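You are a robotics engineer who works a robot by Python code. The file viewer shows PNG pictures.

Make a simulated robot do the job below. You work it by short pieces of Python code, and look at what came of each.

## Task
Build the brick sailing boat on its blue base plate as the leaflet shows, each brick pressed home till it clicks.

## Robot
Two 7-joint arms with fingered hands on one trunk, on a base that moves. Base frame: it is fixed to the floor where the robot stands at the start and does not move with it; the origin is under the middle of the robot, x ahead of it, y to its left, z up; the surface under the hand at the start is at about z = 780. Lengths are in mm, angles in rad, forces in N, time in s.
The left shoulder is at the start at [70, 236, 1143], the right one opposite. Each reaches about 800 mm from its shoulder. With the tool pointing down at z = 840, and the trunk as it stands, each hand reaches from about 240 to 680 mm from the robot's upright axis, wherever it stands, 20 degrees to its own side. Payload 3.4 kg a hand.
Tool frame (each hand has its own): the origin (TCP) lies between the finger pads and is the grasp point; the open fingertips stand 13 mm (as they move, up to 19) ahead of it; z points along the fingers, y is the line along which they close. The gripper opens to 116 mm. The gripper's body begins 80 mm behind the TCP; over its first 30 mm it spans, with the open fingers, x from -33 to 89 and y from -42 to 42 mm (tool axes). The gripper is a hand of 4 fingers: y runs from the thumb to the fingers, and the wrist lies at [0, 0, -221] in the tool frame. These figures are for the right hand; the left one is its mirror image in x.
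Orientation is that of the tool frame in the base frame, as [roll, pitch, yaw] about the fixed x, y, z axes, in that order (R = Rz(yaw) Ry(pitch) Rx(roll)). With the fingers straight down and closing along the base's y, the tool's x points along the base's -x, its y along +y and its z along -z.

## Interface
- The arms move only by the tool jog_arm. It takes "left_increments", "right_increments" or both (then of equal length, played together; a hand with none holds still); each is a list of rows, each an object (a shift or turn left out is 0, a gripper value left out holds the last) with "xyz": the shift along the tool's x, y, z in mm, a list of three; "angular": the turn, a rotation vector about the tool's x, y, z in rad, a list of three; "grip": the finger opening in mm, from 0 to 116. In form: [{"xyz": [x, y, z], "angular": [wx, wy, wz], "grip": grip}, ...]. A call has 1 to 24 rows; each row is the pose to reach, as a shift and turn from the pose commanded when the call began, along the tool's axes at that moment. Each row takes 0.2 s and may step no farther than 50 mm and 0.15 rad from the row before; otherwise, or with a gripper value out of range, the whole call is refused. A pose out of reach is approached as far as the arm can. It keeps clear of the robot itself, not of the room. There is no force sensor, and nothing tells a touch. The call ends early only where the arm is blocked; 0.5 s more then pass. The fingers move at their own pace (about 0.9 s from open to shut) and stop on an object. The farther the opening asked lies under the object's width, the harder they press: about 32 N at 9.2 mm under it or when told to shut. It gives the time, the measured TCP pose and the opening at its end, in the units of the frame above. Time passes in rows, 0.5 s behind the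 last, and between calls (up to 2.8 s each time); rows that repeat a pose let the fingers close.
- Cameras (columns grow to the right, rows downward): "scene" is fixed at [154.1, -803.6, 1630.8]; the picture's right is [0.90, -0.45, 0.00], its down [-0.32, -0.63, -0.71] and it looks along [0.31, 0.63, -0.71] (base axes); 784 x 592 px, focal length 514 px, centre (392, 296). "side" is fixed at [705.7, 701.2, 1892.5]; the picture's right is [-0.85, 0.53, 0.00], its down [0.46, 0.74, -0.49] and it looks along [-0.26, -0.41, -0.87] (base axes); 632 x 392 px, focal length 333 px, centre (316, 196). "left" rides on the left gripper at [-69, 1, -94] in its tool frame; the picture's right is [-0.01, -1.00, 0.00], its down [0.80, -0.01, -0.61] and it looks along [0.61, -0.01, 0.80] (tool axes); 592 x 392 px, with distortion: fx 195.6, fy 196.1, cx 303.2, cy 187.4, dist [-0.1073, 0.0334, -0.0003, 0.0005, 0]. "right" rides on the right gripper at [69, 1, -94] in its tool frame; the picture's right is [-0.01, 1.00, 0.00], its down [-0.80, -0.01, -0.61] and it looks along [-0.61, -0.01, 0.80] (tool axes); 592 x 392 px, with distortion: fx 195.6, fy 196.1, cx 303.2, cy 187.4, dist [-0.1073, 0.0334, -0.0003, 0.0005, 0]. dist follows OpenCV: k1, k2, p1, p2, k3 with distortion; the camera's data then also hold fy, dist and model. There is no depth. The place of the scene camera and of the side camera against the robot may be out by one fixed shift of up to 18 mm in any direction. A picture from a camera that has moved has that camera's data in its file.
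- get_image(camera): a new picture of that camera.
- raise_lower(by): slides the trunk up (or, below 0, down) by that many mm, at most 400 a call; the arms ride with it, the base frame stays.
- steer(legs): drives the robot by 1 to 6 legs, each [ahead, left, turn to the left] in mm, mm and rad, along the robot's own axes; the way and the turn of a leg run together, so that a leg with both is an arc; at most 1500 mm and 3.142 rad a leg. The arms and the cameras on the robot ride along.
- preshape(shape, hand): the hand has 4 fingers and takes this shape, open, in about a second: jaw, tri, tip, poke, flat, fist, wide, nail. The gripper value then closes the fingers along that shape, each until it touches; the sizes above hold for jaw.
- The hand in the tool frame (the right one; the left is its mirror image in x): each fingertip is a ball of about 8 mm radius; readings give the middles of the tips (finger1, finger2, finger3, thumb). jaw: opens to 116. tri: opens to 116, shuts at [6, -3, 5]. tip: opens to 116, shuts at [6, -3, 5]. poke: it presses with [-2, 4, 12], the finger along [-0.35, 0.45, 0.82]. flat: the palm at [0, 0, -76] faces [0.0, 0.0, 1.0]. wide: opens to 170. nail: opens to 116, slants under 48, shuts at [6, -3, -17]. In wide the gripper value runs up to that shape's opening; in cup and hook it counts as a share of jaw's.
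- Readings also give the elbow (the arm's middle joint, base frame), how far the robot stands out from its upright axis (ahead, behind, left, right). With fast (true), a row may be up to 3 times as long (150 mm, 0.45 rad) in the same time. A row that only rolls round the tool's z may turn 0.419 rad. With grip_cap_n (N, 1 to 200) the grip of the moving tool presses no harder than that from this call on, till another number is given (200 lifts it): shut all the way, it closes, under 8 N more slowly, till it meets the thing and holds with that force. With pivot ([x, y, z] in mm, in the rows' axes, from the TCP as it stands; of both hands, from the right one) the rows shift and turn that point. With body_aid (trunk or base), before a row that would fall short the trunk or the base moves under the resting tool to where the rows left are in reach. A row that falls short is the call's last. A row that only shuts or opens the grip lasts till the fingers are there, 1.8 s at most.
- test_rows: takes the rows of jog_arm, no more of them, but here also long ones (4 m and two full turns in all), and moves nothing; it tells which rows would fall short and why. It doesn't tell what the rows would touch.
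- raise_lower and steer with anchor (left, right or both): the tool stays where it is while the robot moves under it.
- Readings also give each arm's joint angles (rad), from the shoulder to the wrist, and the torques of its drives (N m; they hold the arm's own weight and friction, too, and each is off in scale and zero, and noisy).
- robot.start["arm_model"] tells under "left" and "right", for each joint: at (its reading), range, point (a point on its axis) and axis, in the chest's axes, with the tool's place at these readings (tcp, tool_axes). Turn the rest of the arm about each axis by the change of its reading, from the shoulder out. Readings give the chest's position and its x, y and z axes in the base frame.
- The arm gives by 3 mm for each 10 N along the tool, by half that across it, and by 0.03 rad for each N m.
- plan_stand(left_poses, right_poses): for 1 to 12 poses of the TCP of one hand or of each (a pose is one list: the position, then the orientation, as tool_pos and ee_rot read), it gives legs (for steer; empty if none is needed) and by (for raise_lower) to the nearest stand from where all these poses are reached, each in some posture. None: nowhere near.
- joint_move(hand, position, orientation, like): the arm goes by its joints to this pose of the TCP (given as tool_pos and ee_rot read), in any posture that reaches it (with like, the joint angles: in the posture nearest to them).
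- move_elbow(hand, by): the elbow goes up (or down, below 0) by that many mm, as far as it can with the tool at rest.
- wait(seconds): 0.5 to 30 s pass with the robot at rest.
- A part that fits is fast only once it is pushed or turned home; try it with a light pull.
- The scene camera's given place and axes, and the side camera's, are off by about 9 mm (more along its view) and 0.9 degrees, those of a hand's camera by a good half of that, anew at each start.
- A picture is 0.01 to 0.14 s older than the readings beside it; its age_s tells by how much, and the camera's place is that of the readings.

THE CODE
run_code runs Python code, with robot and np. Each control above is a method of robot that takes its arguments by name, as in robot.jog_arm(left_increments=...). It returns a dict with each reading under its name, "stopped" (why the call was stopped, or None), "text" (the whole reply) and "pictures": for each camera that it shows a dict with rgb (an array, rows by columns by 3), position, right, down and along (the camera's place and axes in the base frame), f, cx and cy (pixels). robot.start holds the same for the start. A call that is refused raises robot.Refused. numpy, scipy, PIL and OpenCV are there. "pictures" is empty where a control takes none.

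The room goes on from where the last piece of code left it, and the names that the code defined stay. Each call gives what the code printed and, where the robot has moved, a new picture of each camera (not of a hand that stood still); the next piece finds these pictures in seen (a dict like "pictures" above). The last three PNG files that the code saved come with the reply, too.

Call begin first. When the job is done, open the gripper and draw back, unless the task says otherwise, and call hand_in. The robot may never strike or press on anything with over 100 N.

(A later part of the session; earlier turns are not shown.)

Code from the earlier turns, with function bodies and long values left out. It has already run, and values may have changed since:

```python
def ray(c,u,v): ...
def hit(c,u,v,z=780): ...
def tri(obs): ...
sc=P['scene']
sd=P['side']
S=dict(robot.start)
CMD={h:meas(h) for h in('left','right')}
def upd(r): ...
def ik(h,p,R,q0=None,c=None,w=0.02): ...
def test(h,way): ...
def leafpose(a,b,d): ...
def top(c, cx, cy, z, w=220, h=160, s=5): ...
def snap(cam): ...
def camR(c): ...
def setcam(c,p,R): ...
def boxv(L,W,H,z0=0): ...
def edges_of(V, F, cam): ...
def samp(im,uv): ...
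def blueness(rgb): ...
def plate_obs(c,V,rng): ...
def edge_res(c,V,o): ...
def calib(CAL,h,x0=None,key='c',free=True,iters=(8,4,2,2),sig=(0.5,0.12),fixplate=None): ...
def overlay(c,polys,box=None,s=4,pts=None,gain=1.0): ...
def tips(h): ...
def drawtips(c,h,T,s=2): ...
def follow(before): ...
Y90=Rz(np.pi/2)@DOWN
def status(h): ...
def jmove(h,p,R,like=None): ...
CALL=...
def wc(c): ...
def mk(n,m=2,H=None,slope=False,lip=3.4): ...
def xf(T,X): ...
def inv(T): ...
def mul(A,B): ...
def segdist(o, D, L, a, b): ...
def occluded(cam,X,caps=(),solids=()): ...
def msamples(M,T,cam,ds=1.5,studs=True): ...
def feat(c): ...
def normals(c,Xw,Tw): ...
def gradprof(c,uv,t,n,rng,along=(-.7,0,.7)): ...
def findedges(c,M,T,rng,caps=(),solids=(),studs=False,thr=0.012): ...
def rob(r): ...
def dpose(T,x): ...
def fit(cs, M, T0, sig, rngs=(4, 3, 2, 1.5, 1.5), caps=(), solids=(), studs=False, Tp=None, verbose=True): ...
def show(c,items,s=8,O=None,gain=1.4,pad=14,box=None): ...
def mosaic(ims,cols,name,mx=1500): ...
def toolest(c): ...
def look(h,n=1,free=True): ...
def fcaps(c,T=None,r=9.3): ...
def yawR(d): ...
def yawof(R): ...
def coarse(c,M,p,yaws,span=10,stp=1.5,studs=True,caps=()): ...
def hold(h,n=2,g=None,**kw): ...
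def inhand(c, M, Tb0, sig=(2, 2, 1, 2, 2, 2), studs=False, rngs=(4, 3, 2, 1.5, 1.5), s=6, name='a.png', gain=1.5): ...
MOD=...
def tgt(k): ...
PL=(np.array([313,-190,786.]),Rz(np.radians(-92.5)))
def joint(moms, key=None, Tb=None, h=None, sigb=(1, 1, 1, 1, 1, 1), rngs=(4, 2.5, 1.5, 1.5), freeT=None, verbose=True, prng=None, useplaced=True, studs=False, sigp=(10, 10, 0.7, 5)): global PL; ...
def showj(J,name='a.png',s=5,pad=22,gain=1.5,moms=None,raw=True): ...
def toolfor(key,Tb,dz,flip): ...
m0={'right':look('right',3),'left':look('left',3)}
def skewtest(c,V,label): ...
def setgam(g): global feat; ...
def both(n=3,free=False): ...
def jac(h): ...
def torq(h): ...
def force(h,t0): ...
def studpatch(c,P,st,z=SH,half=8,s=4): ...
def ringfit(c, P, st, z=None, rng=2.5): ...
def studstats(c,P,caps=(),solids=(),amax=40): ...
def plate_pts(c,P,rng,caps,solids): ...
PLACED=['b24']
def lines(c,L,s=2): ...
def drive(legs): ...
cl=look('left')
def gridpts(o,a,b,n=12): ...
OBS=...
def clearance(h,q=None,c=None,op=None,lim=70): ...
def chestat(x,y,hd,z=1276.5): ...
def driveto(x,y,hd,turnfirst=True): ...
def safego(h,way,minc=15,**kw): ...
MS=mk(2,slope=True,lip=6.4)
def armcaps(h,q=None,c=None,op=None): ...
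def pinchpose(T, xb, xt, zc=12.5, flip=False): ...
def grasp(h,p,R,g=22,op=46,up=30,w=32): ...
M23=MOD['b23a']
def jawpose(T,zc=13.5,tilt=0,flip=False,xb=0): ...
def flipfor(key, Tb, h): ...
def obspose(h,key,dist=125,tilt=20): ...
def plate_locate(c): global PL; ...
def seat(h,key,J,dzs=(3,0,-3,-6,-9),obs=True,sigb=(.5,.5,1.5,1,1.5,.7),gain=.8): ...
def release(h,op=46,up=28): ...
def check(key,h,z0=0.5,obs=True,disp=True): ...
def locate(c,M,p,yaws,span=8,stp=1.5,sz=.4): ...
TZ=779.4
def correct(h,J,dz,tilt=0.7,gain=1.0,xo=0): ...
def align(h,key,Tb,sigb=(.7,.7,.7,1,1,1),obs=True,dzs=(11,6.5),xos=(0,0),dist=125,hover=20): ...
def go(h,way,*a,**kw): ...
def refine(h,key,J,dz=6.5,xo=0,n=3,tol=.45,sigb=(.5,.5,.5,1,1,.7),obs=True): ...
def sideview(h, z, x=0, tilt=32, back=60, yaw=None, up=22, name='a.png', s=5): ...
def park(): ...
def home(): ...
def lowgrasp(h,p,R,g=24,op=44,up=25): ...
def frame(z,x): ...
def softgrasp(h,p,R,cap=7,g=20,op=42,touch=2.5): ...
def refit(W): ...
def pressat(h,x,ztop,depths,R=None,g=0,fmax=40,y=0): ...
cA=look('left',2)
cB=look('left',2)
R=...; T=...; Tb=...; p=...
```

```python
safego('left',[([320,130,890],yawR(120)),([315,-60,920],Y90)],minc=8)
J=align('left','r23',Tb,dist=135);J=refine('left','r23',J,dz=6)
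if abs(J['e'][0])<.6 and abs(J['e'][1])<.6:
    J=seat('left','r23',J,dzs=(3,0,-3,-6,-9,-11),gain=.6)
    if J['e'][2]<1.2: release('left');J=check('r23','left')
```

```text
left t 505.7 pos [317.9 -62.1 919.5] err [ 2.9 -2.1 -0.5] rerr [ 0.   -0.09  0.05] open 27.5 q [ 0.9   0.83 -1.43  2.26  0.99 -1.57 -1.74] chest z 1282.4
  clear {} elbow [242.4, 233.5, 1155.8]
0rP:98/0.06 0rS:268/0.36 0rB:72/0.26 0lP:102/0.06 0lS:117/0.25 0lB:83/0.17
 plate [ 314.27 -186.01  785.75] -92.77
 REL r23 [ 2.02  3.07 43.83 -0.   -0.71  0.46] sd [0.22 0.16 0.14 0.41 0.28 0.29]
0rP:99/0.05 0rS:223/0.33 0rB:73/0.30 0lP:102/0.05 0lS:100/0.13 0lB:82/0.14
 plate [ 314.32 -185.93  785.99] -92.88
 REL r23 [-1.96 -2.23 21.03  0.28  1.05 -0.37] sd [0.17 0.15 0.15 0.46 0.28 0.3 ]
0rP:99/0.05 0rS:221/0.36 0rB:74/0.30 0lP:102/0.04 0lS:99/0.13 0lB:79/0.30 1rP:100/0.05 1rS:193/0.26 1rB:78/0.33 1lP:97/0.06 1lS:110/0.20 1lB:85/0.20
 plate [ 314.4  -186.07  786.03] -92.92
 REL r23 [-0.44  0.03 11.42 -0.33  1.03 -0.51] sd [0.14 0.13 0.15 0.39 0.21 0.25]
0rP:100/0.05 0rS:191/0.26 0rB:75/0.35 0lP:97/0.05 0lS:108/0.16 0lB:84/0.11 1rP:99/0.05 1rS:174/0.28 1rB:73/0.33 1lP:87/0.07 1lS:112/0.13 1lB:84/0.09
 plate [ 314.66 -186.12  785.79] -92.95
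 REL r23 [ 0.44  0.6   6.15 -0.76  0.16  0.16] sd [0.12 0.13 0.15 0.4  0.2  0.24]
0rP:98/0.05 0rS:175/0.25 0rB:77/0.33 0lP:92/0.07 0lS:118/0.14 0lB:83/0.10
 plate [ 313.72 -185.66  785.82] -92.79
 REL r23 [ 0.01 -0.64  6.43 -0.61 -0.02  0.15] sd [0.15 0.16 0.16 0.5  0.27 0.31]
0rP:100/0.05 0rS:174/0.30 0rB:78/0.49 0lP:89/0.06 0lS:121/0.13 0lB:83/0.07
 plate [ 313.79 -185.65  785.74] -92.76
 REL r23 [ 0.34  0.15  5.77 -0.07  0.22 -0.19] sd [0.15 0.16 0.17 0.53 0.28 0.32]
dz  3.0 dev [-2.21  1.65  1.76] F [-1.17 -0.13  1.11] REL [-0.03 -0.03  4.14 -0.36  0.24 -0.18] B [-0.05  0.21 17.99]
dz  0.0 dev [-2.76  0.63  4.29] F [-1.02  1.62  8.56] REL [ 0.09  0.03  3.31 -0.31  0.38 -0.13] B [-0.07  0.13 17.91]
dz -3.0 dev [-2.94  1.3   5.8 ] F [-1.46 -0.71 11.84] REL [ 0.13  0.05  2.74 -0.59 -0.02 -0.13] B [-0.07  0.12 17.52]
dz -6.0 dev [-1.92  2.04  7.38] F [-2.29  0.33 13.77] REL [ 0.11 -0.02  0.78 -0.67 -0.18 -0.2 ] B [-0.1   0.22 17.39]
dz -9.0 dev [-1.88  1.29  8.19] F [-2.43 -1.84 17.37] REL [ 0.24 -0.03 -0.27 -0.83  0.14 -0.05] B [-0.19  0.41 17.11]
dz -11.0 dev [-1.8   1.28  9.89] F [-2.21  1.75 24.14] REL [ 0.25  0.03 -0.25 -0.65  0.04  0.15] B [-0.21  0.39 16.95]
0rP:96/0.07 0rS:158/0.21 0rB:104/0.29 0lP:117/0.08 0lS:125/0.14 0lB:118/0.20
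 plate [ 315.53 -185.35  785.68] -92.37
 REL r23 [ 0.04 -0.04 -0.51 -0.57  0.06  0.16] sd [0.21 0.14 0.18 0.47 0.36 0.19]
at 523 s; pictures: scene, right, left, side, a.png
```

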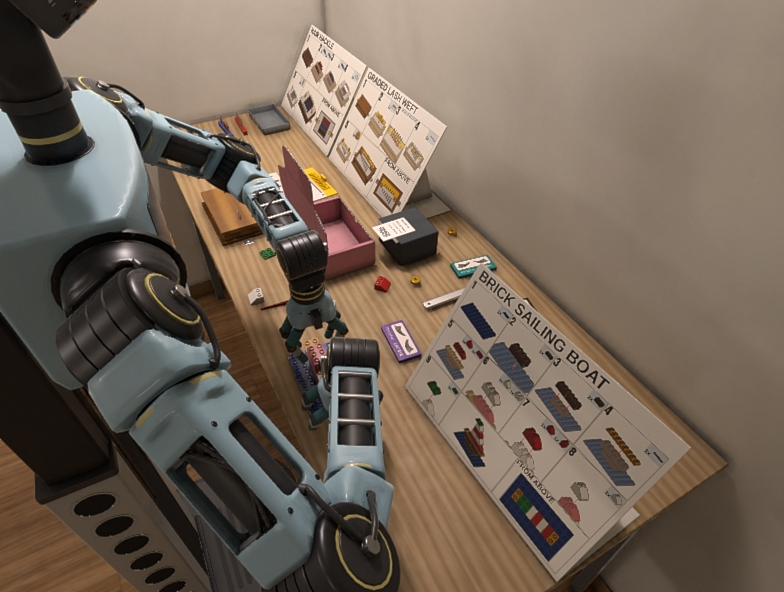

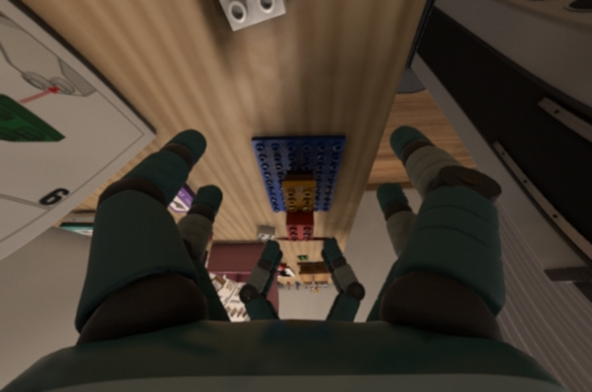

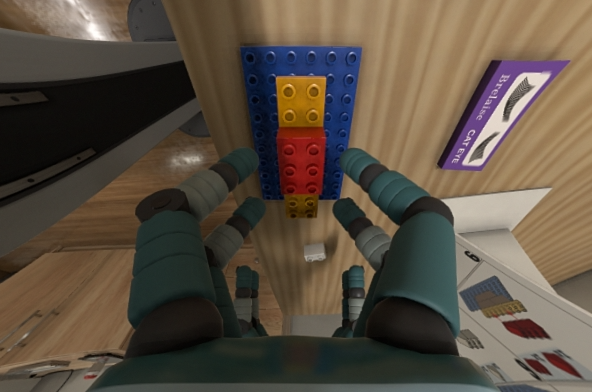

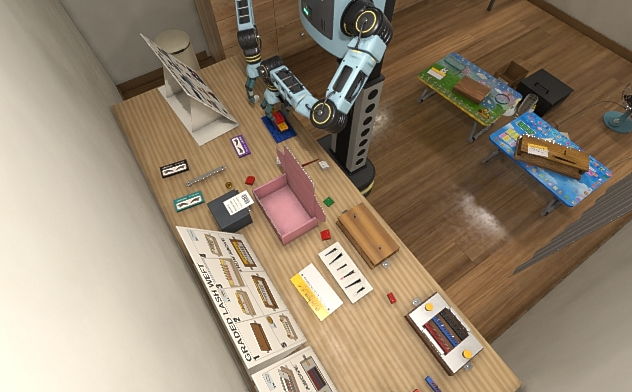

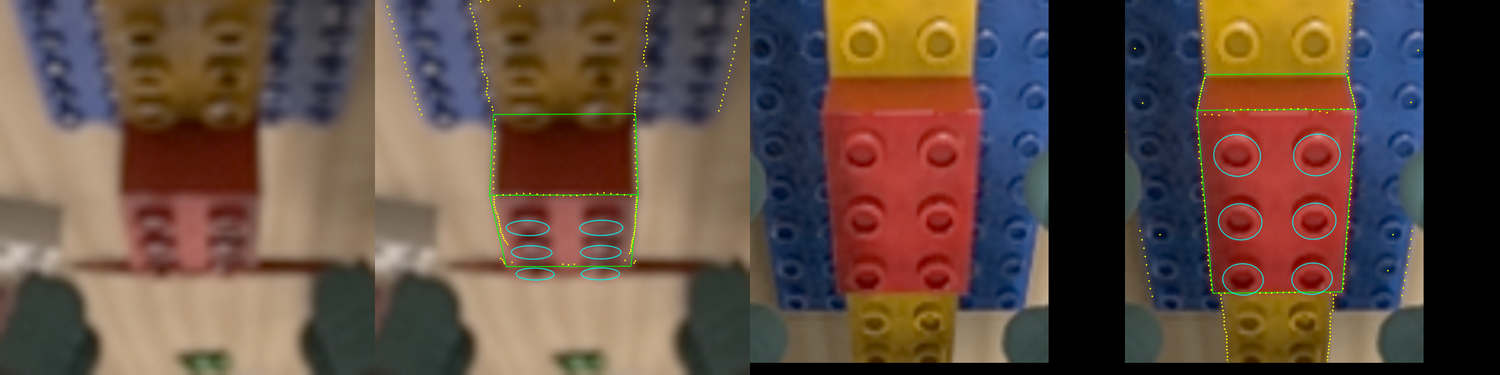

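```python
PLACED.append('r23')
go('right',[(CMD['right'][0]+[0,-70,70],None,46),([300,-470,980],Y90)],quiet=True)
go('left',[(CMD['left'][0]+[0,20,60],None),([330,-60,960],yawR(110))],quiet=True)
driveto(70,-340,0)
safego('left',[([460,-130,950],yawR(150)),([490,-60,905],yawR(170),60)])
c=look('left',2)
mosaic([top(c,560,0,TZ+10,260,260,2.5),top(sd,560+12,0-10,TZ+10,260,260,2.5)],2,'a.png')
```

```text
base [69.3, -344.4, 0.002] chest [69.3, -344.9, 1281.9] [391.0, 263.0, 484.0, 576.0]
left t 533.6 pos [491.8 -59.1 903.7] err [ 1.8  0.9 -1.3] rerr [-0.32  0.05  0.26] open 59.3 q [ 0.76  1.08 -1.09  1.87  1.15 -1.43 -1.01] chest z 1282.2
  clear {('lid', 'cam'): 61, ('lid', 'fing'): 51} elbow [249.2, 121.2, 1180.6]
at 534 s; pictures: scene, right, left, side, a.png
```

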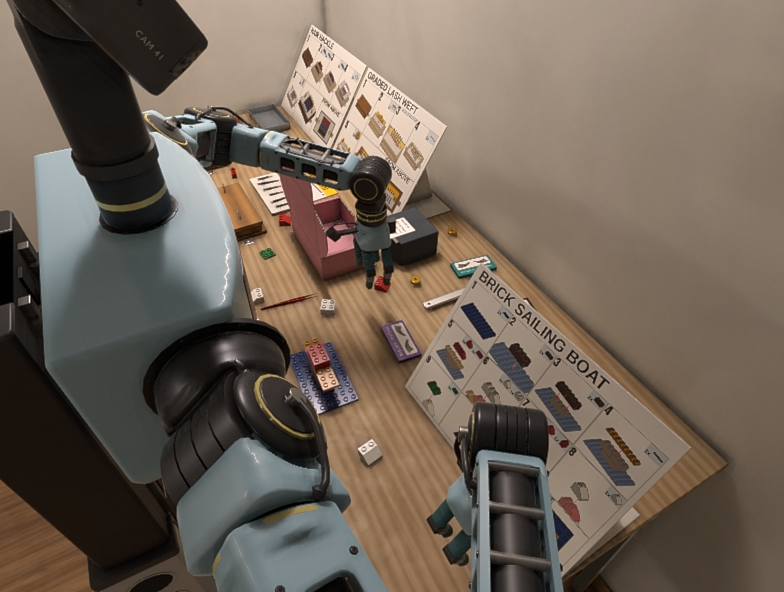

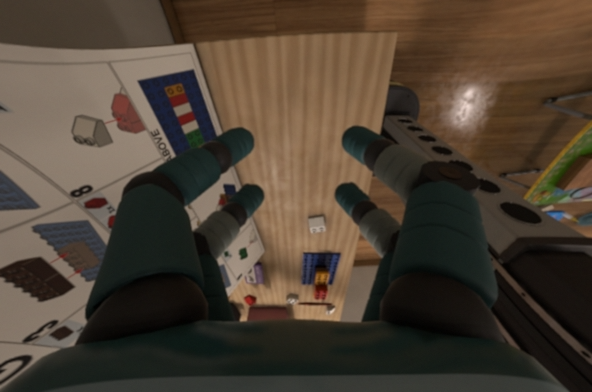

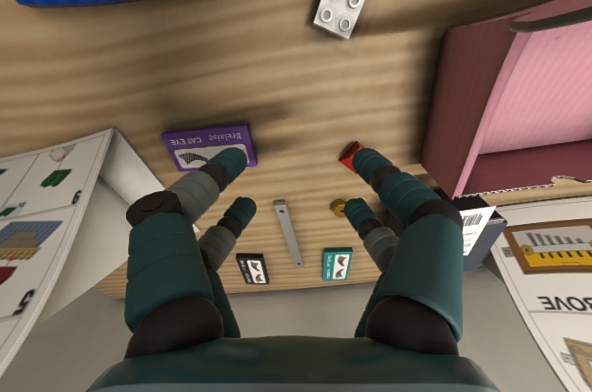

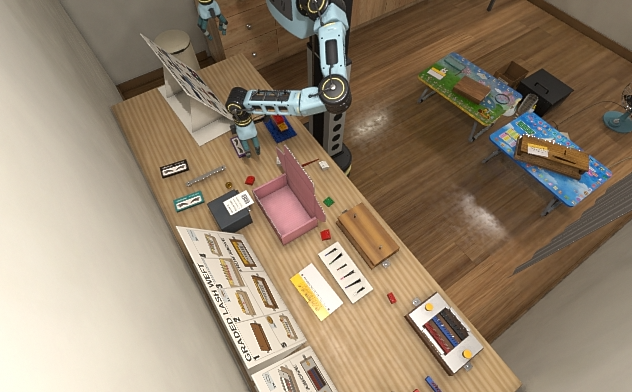

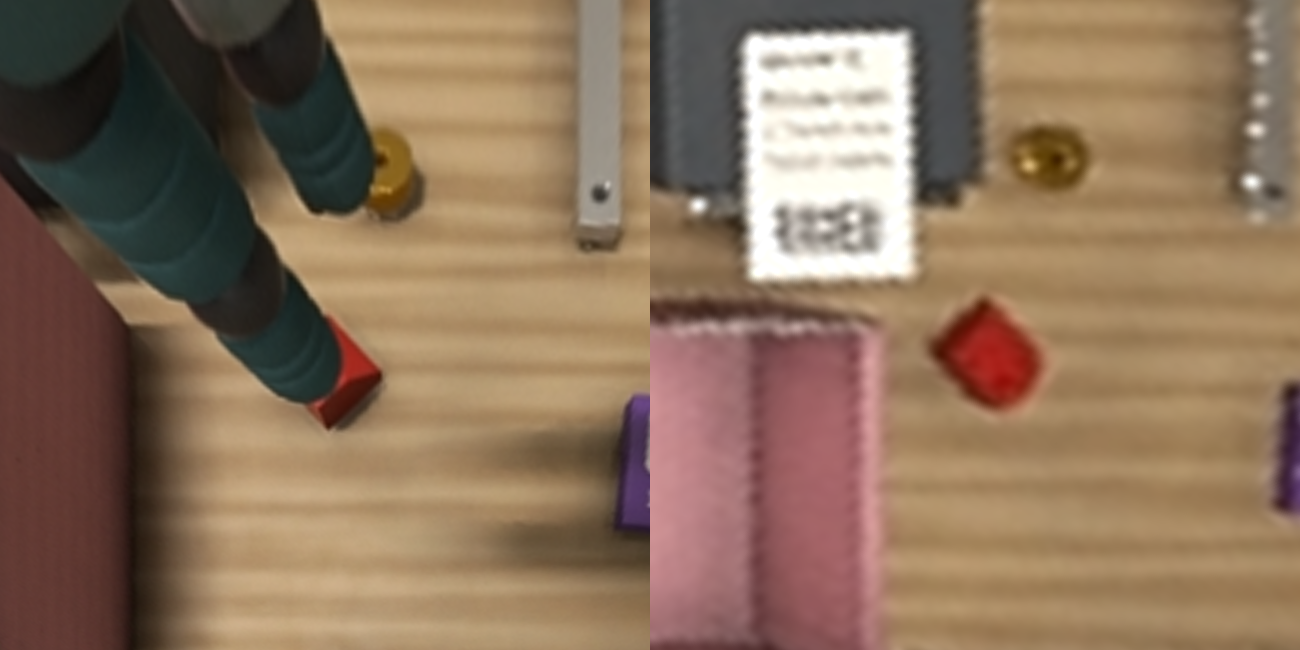

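```python
OBS['printer']=np.vstack([gridpts([625,35,780],[130,0,0],[0,0,80]),gridpts([625,35,860],[130,0,0],[0,120,0]),gridpts([585,65,862],[100,0,0],[0,65,0])])
safego('left',[([535,-15,870],yawR(145),56)])
c=look('left',2);T,O,qq=locate(c,MS,[540,0],range(-60,-20,3),10)
p,R=pinchpose(T,-6,-19,13.5);print(qq,p,clearance('left',ik('left',p,R,w=.002)[0],op=44))
mosaic(show(c,[(MS,T)],6,O,1.0),2,'a.png')
```

```text
left t 535.0 pos [533.7 -14.4 870.3] err [-1.3  0.6  0.3] rerr [-0.01 -0.06 -0.18] open 55.8 q [ 0.8   1.   -1.13  1.58  1.17 -1.34 -1.66] chest z 1282.2
  clear {('lid', 'fore'): 49, ('lid', 'wrist'): 69, ('lid', 'cam'): 26, ('printer', 'fing'): 51, ('lid', 'fing'): 56} elbow [267.1, 111.1, 1171.1]
 fit p [545.21  -0.39 779.41] rpy [  0.    -0.04 -46.97] n 156 inl 130 med 0.14 sd [0.16 0.08 0.32 0.1  0.1  0.33]
0.8333333333333334 [554.07  -9.88 797.42] {('lid', 'fore'): 19, ('lid', 'wrist'): 66, ('printer', 'wrist'): 45, ('lid', 'cam'): 43, ('printer', 'cam'): 64, ('printer', 'fing'): 22, ('lid', 'fing'): 38}
at 535 s; pictures: scene, left, side, a.png
```

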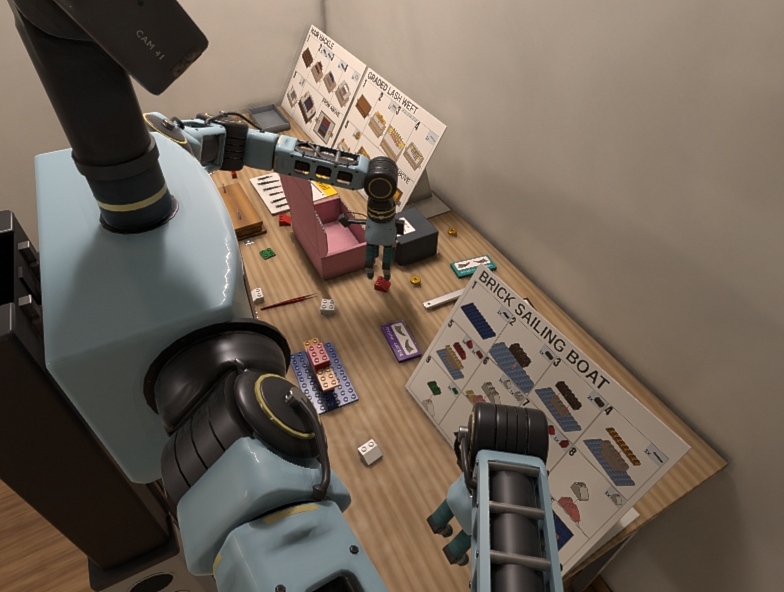

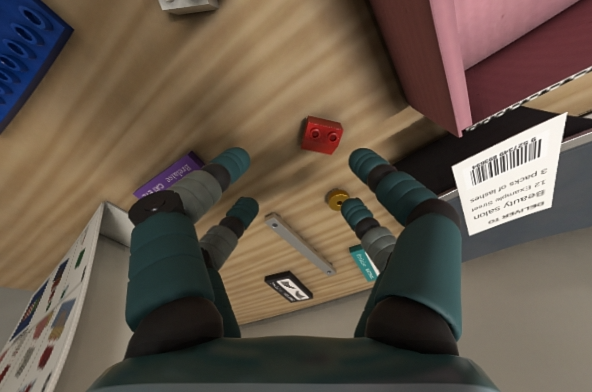

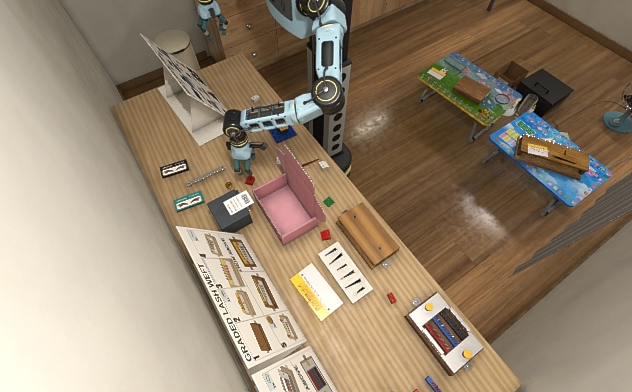

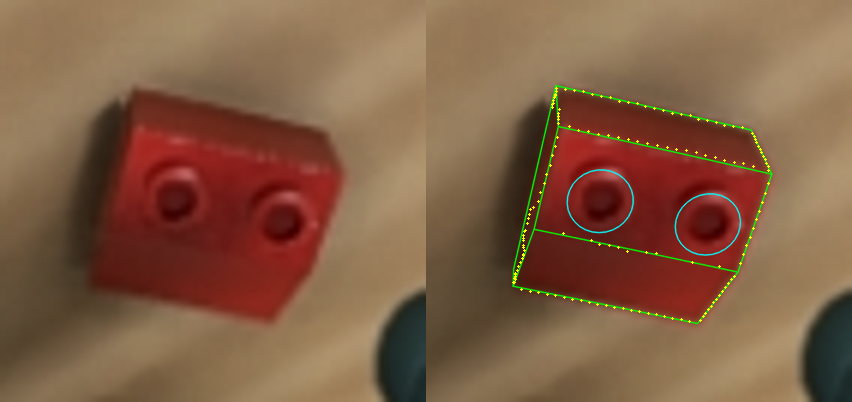

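```python
upd(robot.move_elbow(hand='left',by=40));print(S['left_elbow'])
p,R=pinchpose(T,-3.5,-19,13)
if safego('left',[(p+[0,0,38],R,44)],minc=10):
    c=look('left',2);T,O,qq=locate(c,MS,T[0],yawof(T[1])+np.arange(-2,3,1),3,1);p,R=pinchpose(T,-3.5,-19,13)
    print(qq,clearance('left',ik('left',p,R,w=.002)[0],op=44))
    if qq>.7:
        c1=grasp('left',p,R,op=44);print(clearance('left'))
        Tb=inhand(c1,MS,mul(inv((p,R)),T),sig=(2,2,2,1,3,2),s=5,gain=1.0)
```

```text
[278.4, 115.4, 1208.3]
left t 537.1 pos [554.3 -13.  834.6] err [-1.48 -1.29 -0.32] rerr [-0.15  0.3   0.11] open 41.2 q [ 1.05  0.92 -1.53  1.37  1.33 -1.15 -1.9 ] chest z 1282.6
  clear {('lid', 'fore'): 43, ('lid', 'cam'): 55, ('printer', 'fing'): 23, ('lid', 'fing'): 48} elbow [299.2, 94.5, 1189.8]
 fit p [545.31   0.22 779.1 ] rpy [ -0.    -0.07 -46.84] n 154 inl 153 med 0.12 sd [0.08 0.09 0.25 0.1  0.1  0.28]
0.9935064935064936 {('lid', 'fore'): 20, ('lid', 'wrist'): 66, ('printer', 'wrist'): 45, ('lid', 'cam'): 43, ('printer', 'cam'): 63, ('printer', 'fing'): 22, ('lid', 'fing'): 40}
left t 542.1 pos [557.6 -12.2 799.2] err [ 1.7  -1.13  2.58] rerr [ 0.27 -0.27 -0.09] open 23.6 q [ 1.02  0.85 -1.58  1.25  1.33 -1.06 -1.92] chest z 1281.9
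[[-19.1, 21.4, 3.2], [18.6, 7.2, -0.1], [18.8, -6.9, -0.6], [-19.8, -21.2, 4.2]]
{('lid', 'fore'): 39, ('printer', 'wrist'): 66, ('lid', 'cam'): 56, ('printer', 'fing'): 22, ('lid', 'fing'): 46}
 fit p [ 17.66   0.45 -19.22] rpy [   0.35   -1.1  -179.83] n 123 inl 118 med 0.11 sd [0.12 0.1  0.22 0.4  0.24 0.26]
at 544 s; pictures: scene, left, side, a.png
```

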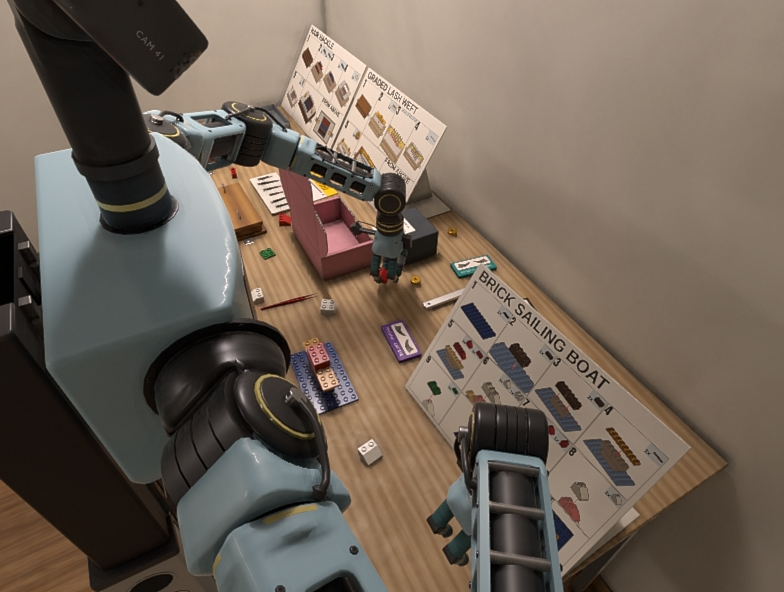

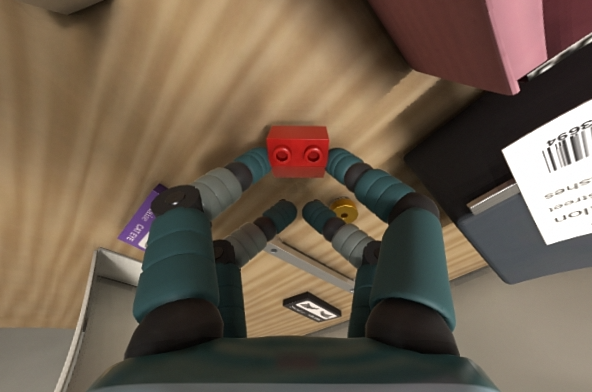

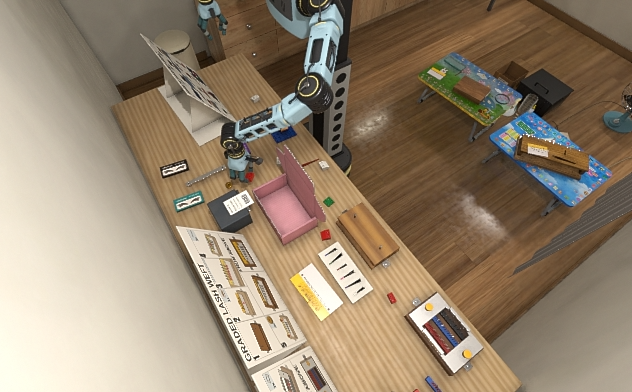

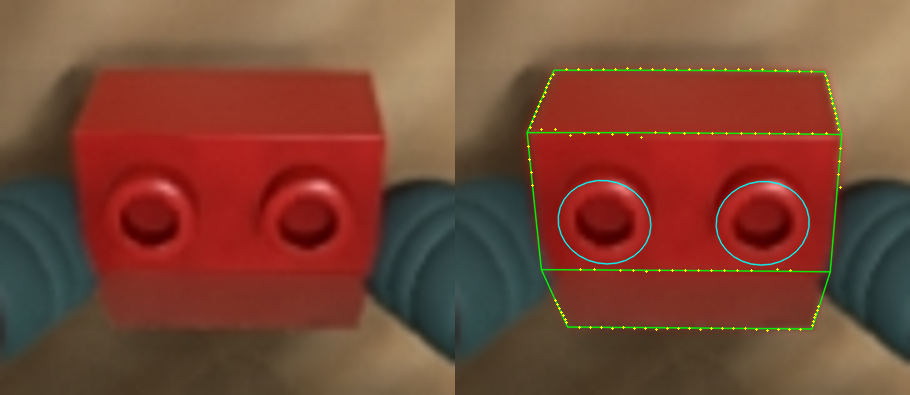

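```python
if safego('left',[([540,-40,880],R),([470,-110,920],yawR(115)),([370,-160,950],yawR(100))],minc=10):
    driveto(20,-190,0)
    J=align('left','rs1',Tb,dist=150,xos=(1.3,.3),hover=27,sigb=(.7,.7,.7,1,2,1));J=refine('left','rs1',J,dz=6,xo=.2)
```

```text
left t 548.1 pos [ 373.7 -157.1  952.9] err [3.7 2.9 2.9] rerr [-0.24  0.05 -0.1 ] open 23.0 q [ 1.16  1.12 -1.59  2.4   1.16 -1.44 -1.66] chest z 1281.9
  clear {} elbow [268.2, 127.7, 1227.0]
base [17.2, -192.4, 0.007] chest [17.5, -191.8, 1281.5] [364.0, 263.0, 530.0, 575.0]
0rP:101/0.06 0rS:278/0.42 0rB:49/0.23 0lP:88/0.06 0lS:138/0.15 0lB:121/0.11
 plate [ 315.33 -184.84  785.85] -92.55
 REL rs1 [ 2.15 -0.57 50.04  0.12  1.13  0.11] sd [0.15 0.14 0.16 0.38 0.23 0.25]
0rP:101/0.05 0rS:204/0.33 0rB:31/0.32 0lP:79/0.09 0lS:113/0.20 0lB:120/0.13
 plate [ 315.18 -185.36  785.68] -92.57
 REL rs1 [ 0.42  2.14 27.38 -0.6  -0.17 -0.01] sd [0.13 0.13 0.19 0.41 0.27 0.29]
0rP:101/0.05 0rS:204/0.33 0rB:31/0.26 0lP:79/0.09 0lS:113/0.20 0lB:119/0.16 1rP:101/0.05 1rS:168/0.34 1rB:22/0.88 1lP:68/0.08 1lS:118/0.17 1lB:92/0.20
 plate [ 315.21 -185.21  785.74] -92.56
 REL rs1 [ 1.13 -1.65 11.96 -0.15 -0.6   0.25] sd [0.11 0.11 0.18 0.34 0.23 0.23]
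0rP:101/0.05 0rS:169/0.34 0rB:22/1.13 0lP:68/0.08 0lS:118/0.16 0lB:94/0.17 1rP:101/0.06 1rS:162/0.32 1rB:22/0.72 1lP:56/0.08 1lS:113/0.16 1lB:84/0.11
 plate [ 315.1  -184.97  785.91] -92.54
 REL rs1 [ 0.29 -0.21  5.82 -0.35 -0.41  0.21] sd [0.14 0.13 0.2  0.41 0.26 0.28]
at 562 s; pictures: scene, right, left, side, a.png
```

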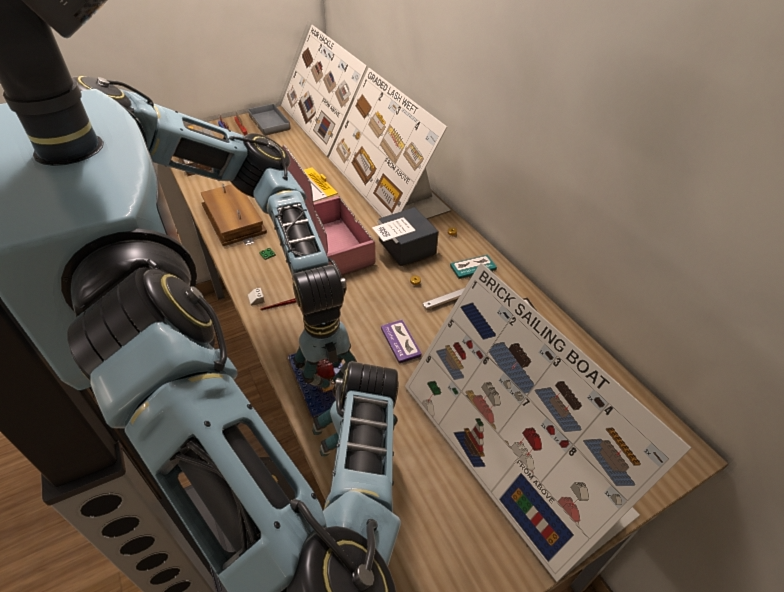

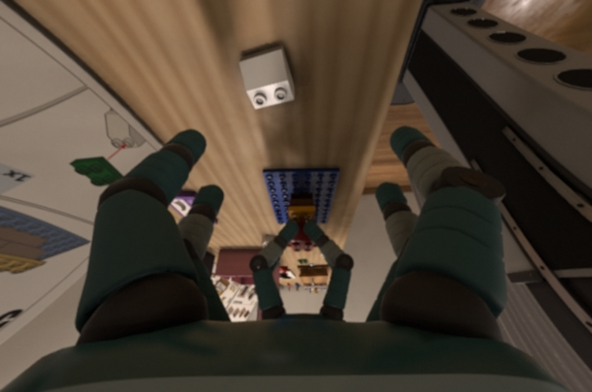

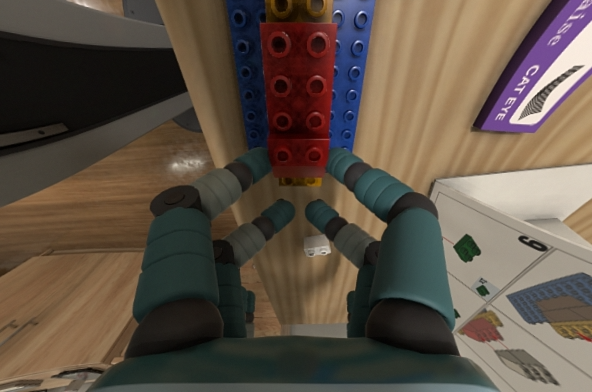

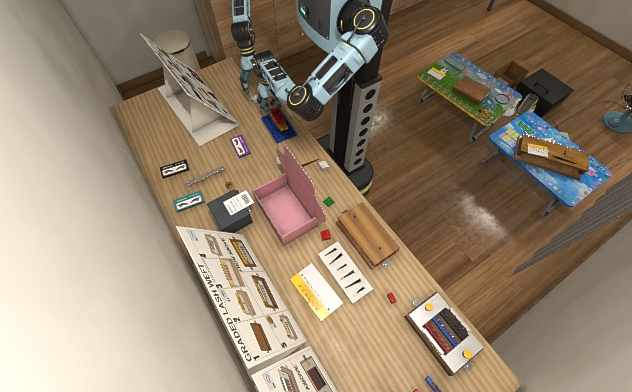

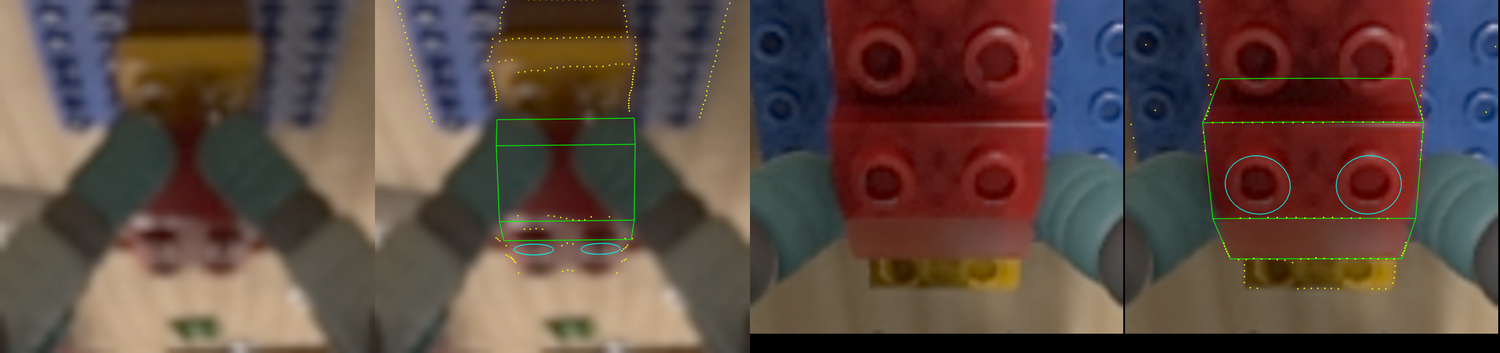

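```python
print(clearance('left'),S['left_elbow'])
J=seat('left','rs1',J,dzs=(3,0,-3,-5,-7),gain=.6,sigb=(.5,.5,1.5,1,3,.7))
release('left',up=25);J=check('rs1','left',.5)
```

```text
{} [317.3, 63.6, 1136.2]
dz  3.0 dev [0.72 2.04 0.7 ] F [-0.72  0.28  1.29] REL [ 0.85 -0.03  2.95 -0.87 -1.62  0.38] B [-16.85   0.45  19.42]
dz  0.0 dev [0.41 2.33 2.79] F [-0.95  0.74  4.66] REL [ 0.78 -0.08  2.69 -0.52 -2.15 -0.04] B [-16.7    0.23  18.54]
dz -3.0 dev [-0.14  1.37  4.04] F [1.28 0.9  7.68] REL [ 1.15 -0.12  1.39 -1.09 -2.42  0.29] B [-16.58  -0.06  18.04]
dz -5.0 dev [0.75 1.19 3.81] F [0.26 1.5  9.02] REL [ 0.91 -0.06  0.   -1.06 -1.65  0.33] B [-16.75   0.17  17.74]
dz -7.0 dev [0.41 1.43 4.99] F [-0.32  1.59 10.78] REL [ 1.31 -0.08 -1.07 -1.22 -1.31  0.54] B [-16.52   0.41  17.86]
0rP:101/0.05 0rS:169/0.39 0rB:118/0.38 0lP:77/0.09 0lS:148/0.14 0lB:106/0.14
 plate [ 315.78 -184.59  785.79] -92.4
 REL rs1 [0.24 0.06 0.45 0.06 0.15 0.22] sd [0.17 0.15 0.17 0.58 0.47 0.38]
at 572 s; pictures: scene, left, side, a.png
```

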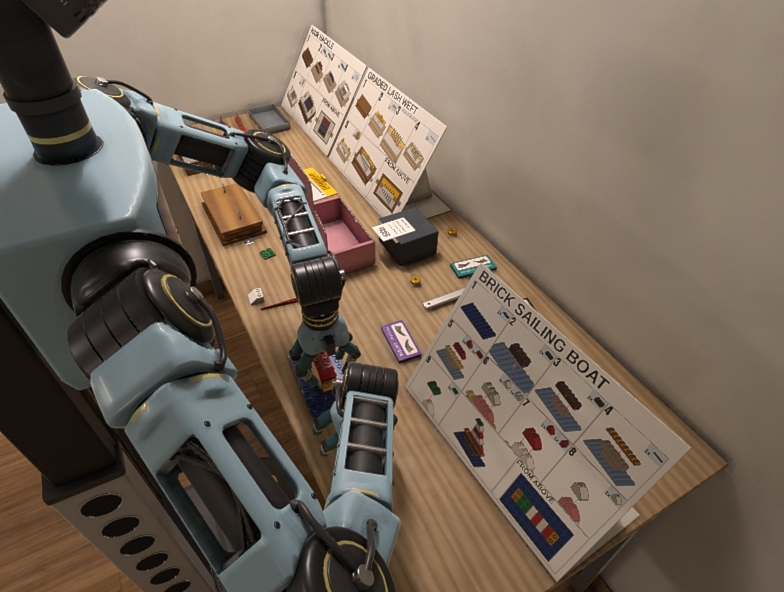

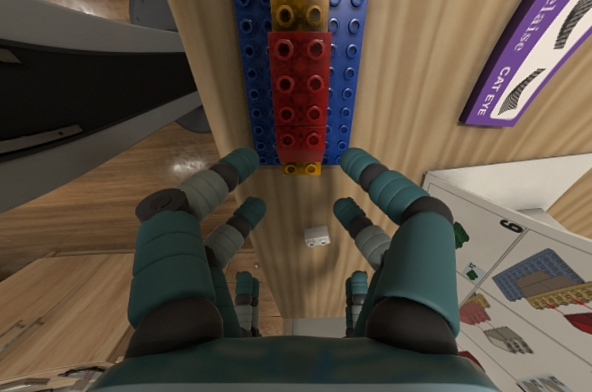

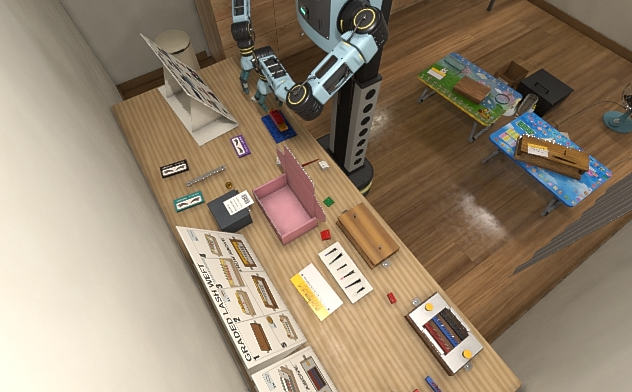

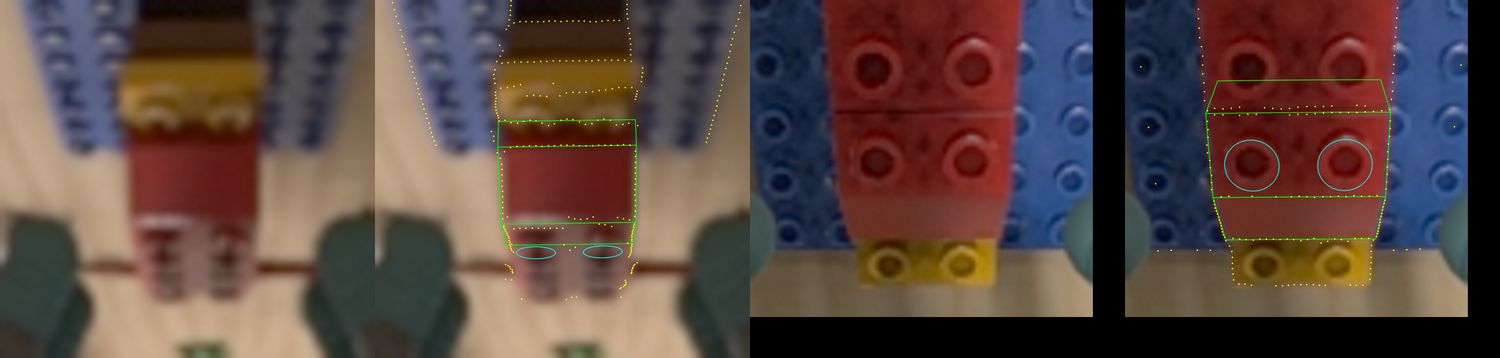

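```python
pressat('left',24+19+1,64+4.5,[-1,2,5,8],g=2);PLACED.append('rs1')
def inspect_side(z,tilt=25,back=52,up=8,x=0,s=4):
    pr=CMD['right'][0]
    if pr[1]>-430: go('right',[(pr+[0,-70,40],None,46),([305,-480,980],Y90)],quiet=True)
    p,R=sideview('left',z,x=x,tilt=tilt,back=back,up=up)
    hi=xf(PL,[x,-15,z+60])
    go('left',[(np.r_[CMD['left'][0][:2],max(CMD['left'][0][2],hi[2])],None,100),(hi,yawR(135)),(p+[-5,0,35],R),(p,R)],step=20,quiet=True)
    c=look('left',4);J=joint([{'left':c}],prng=6);cc=J['cams'][0,'left']
    a,b=show(cc,[(MOD[k],mul(J['P'],tgt(k))) for k in PLACED],s,None,1.5,8);mosaic([a[::-1,::-1],b[::-1,::-1]],2,'a.png')
    go('left',[(p+[-10,0,45],R),(hi+[0,20,20],yawR(135),50)],quiet=True)
    return cc
cc=inspect_side(64)
```

```text
d  -1.0 tool z 1.3 lat [ 1.33 -1.75] F [-0.1   0.8   0.62]
d   2.0 tool z 0.2 lat [ 0.99 -1.87] F [0.77 1.16 5.13]
d   5.0 tool z -0.2 lat [ 0.04 -2.46] F [-0.82  2.51 11.78]
d   8.0 tool z -0.6 lat [-0.15 -1.66] F [-2.39  2.82 20.26]
0lP:83/0.05 0lS:626/0.27
 plate [ 316.43 -185.05  785.29] -92.51
FELL SHORT left [-44.2  -18.94 -37.99] nk travel left (down, up): [-789.0, 151.0]
robot x, y, heading: [17.2, -192.4, 0.007]
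stands out: [353.0, 263.0, 368.0, 577.0]
chest position: [18.3, -193.2, 1282.7]
chest axes: [[1.0, 0.0057, -0.0014], [-0.0057, 1.0, 0.0011], [0.0014, -0.0011, 1.0]]
at 588 s; pictures: scene, right, left, side, a.png
```

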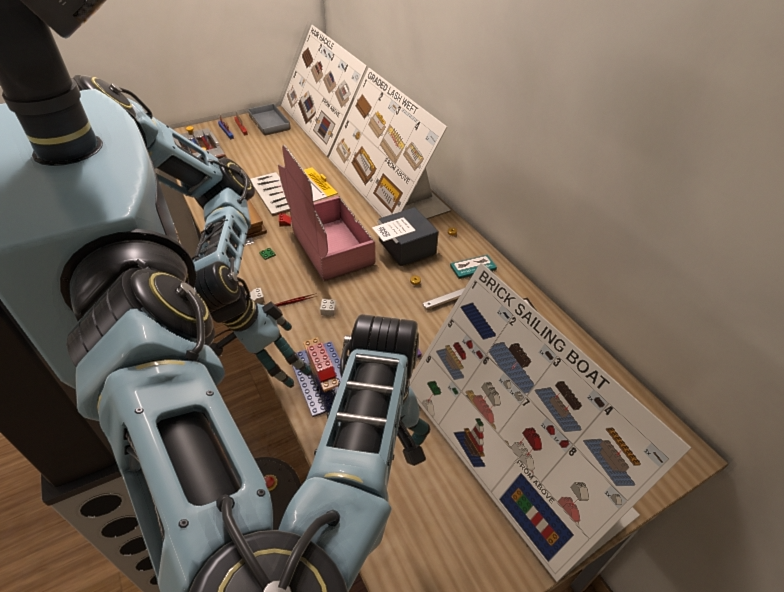

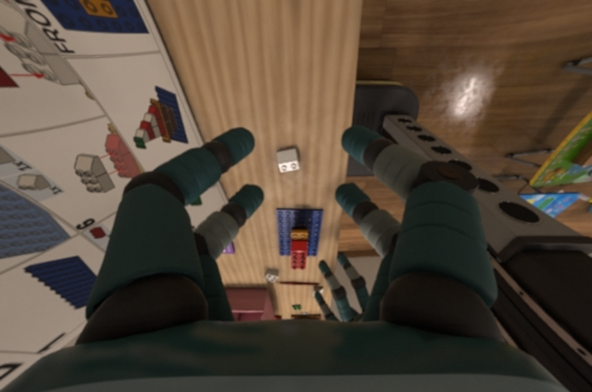

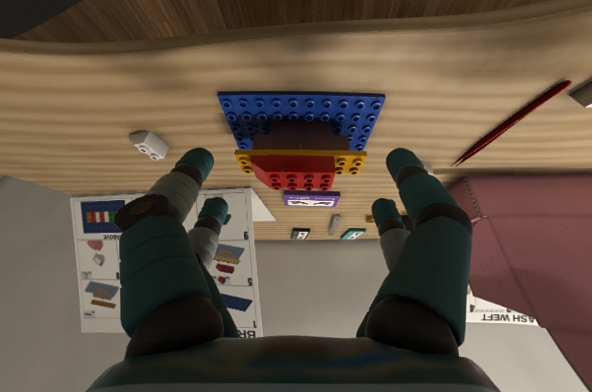

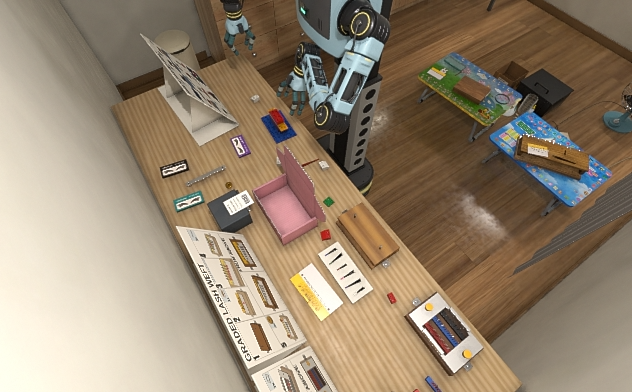

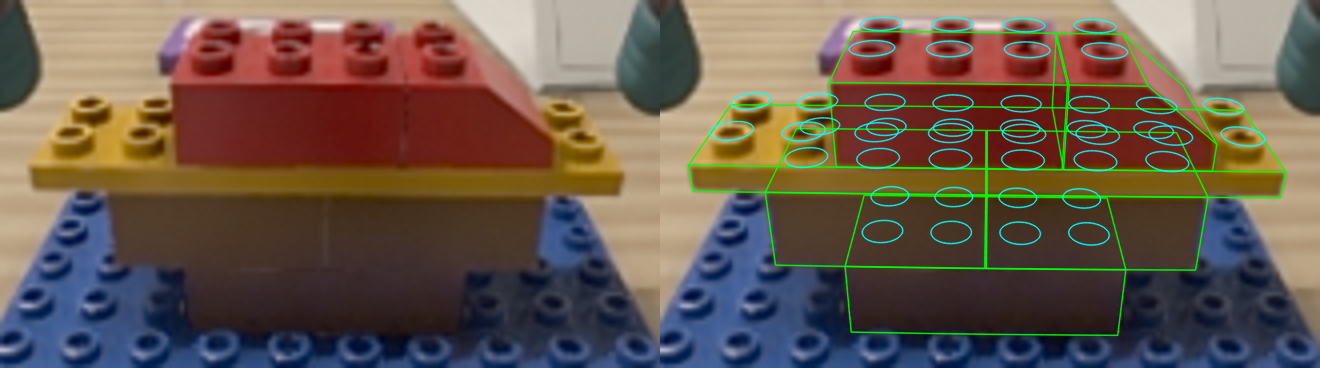

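```python
status('left');M22=MOD['w22']
way=[(CMD['left'][0]+[55,10,15],CMD['left'][1]),([350,-130,925],yawR(180),46),([370,-75,890],yawR(240))]
r=test('left',way)
if 'every row' in r['text'] and safego('left',way):
    c=look('left',2);T,O,qq=locate(c,M22,[400,-13],range(54,67,2),5,1)
    p,R=pinchpose(T,0,19,13);print(qq,p,[clearance('left',ik('left',p+[0,0,d],R,w=.002)[0],op=44) for d in (0,30)])
    mosaic(show(c,[(M22,T)],5,O,1.0),2,'a.png')
```

```text
left t 588.3 pos [ 256.6 -182.9  891.8] err [0. 0. 0.] rerr [0. 0. 0.] open 100.8 q [ 0.7   0.35 -1.8   2.25  0.18 -1.83  0.23] chest z 1282.7
every row is in reach
left fingertips at the last pose, as now bent (base frame): [[413.0, -121.0, 886.0], [432.0, -89.0, 886.0], [332.0, -30.0, 886.0], [313.0, -63.0, 886.0]]
left t 593.2 pos [372.2 -76.4 889.7] err [ 2.2 -1.4 -0.3] rerr [ 0.13  0.23 -0.47] open 45.9 q [ 0.64  0.67 -1.16  2.03  0.85 -1.66  0.63] chest z 1282.1
  clear {} elbow [234.4, 193.7, 1103.7]
 fit p [397.5  -13.16 779.38] rpy [-0.   -0.01 60.47] n 116 inl 113 med 0.1 sd [0.15 0.25 0.36 0.1  0.1  0.45]
0.9741379310344828 [388.13 -29.69 796.88] [{('lid', 'fore'): 34, ('lid', 'wrist'): 15, ('lid', 'cam'): 59, ('lid', 'fing'): 38}, {('lid', 'fore'): 44, ('lid', 'wrist'): 15, ('lid', 'cam'): 59, ('lid', 'fing'): 38}]
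at 593 s; pictures: scene, left, side, a.png
```

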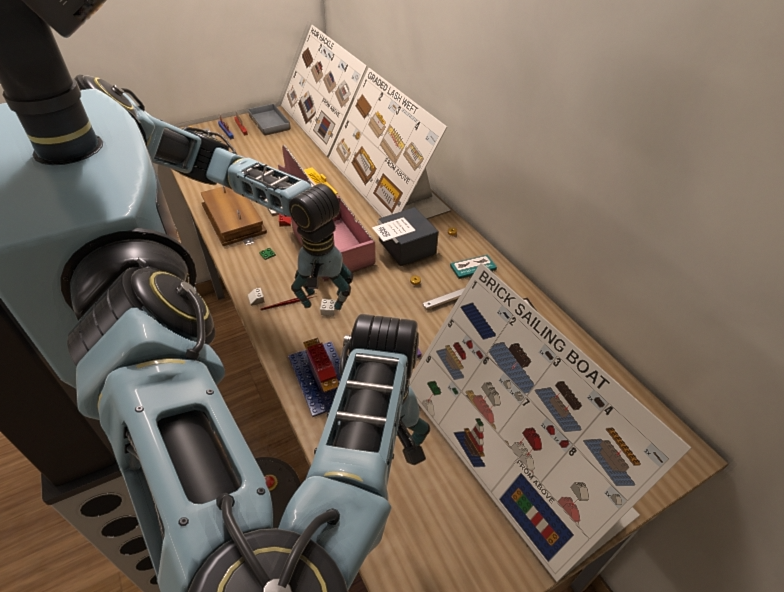

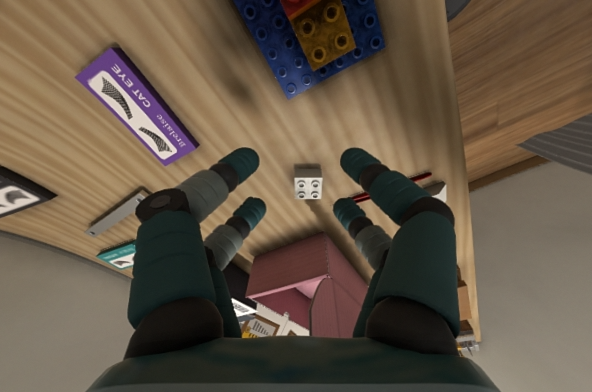

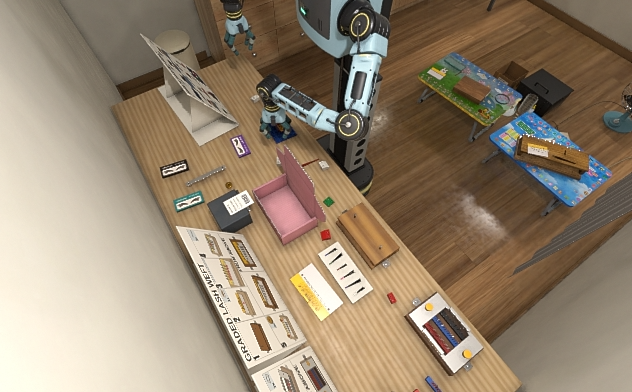

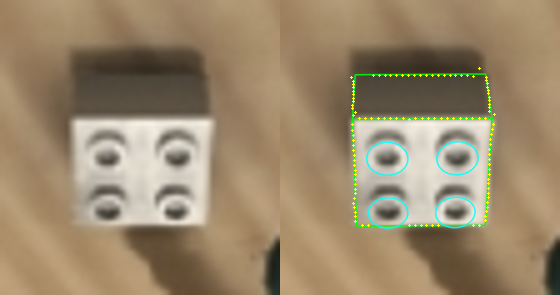

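```python
def hitplane(c,u,v,ax,val):
    d=ray(c,u,v);return c['position']+d*(val-c['position'][ax])/d[ax]
scc=setcam(sc,sc['position']+[15,6,0],camR(sc))
for uv in ((315,210),(325,231),(327,255),(311,183)): print('flap (scene)',hitplane(scc,*uv,0,425))
c_=m0['left']
for nm,cc_,uvs in(('t124',CALL[7],[]),):pass
for uv in ((324,265),(325,279),(313,338),(291,343)): print('hand box',hitplane(scc,*uv,1,-233-15)-[276,-233,1000])
print('flap tip',tri([(cl,481,110)]) if False else hitplane(dict(cA,position=np.array([297.5,73,1092.])),481,110,0,425))
mosaic([overlay(seen['scene'],[],[270,160,400,330],5)],1,'a.png')
```

```text
flap (scene) [425.    85.34 983.42]
flap (scene) [425.    31.32 964.68]
flap (scene) [425.    37.11 894.3 ]
flap (scene) [ 425.     89.13 1048.16]
hand box [ 55.27 -15.   129.03]
hand box [ 54.11 -15.   101.35]
hand box [ 21.16 -15.   -18.31]
hand box [-15.75 -15.   -11.35]
flap tip [425.    39.53 955.36]
at 593 s; pictures: a.png
```

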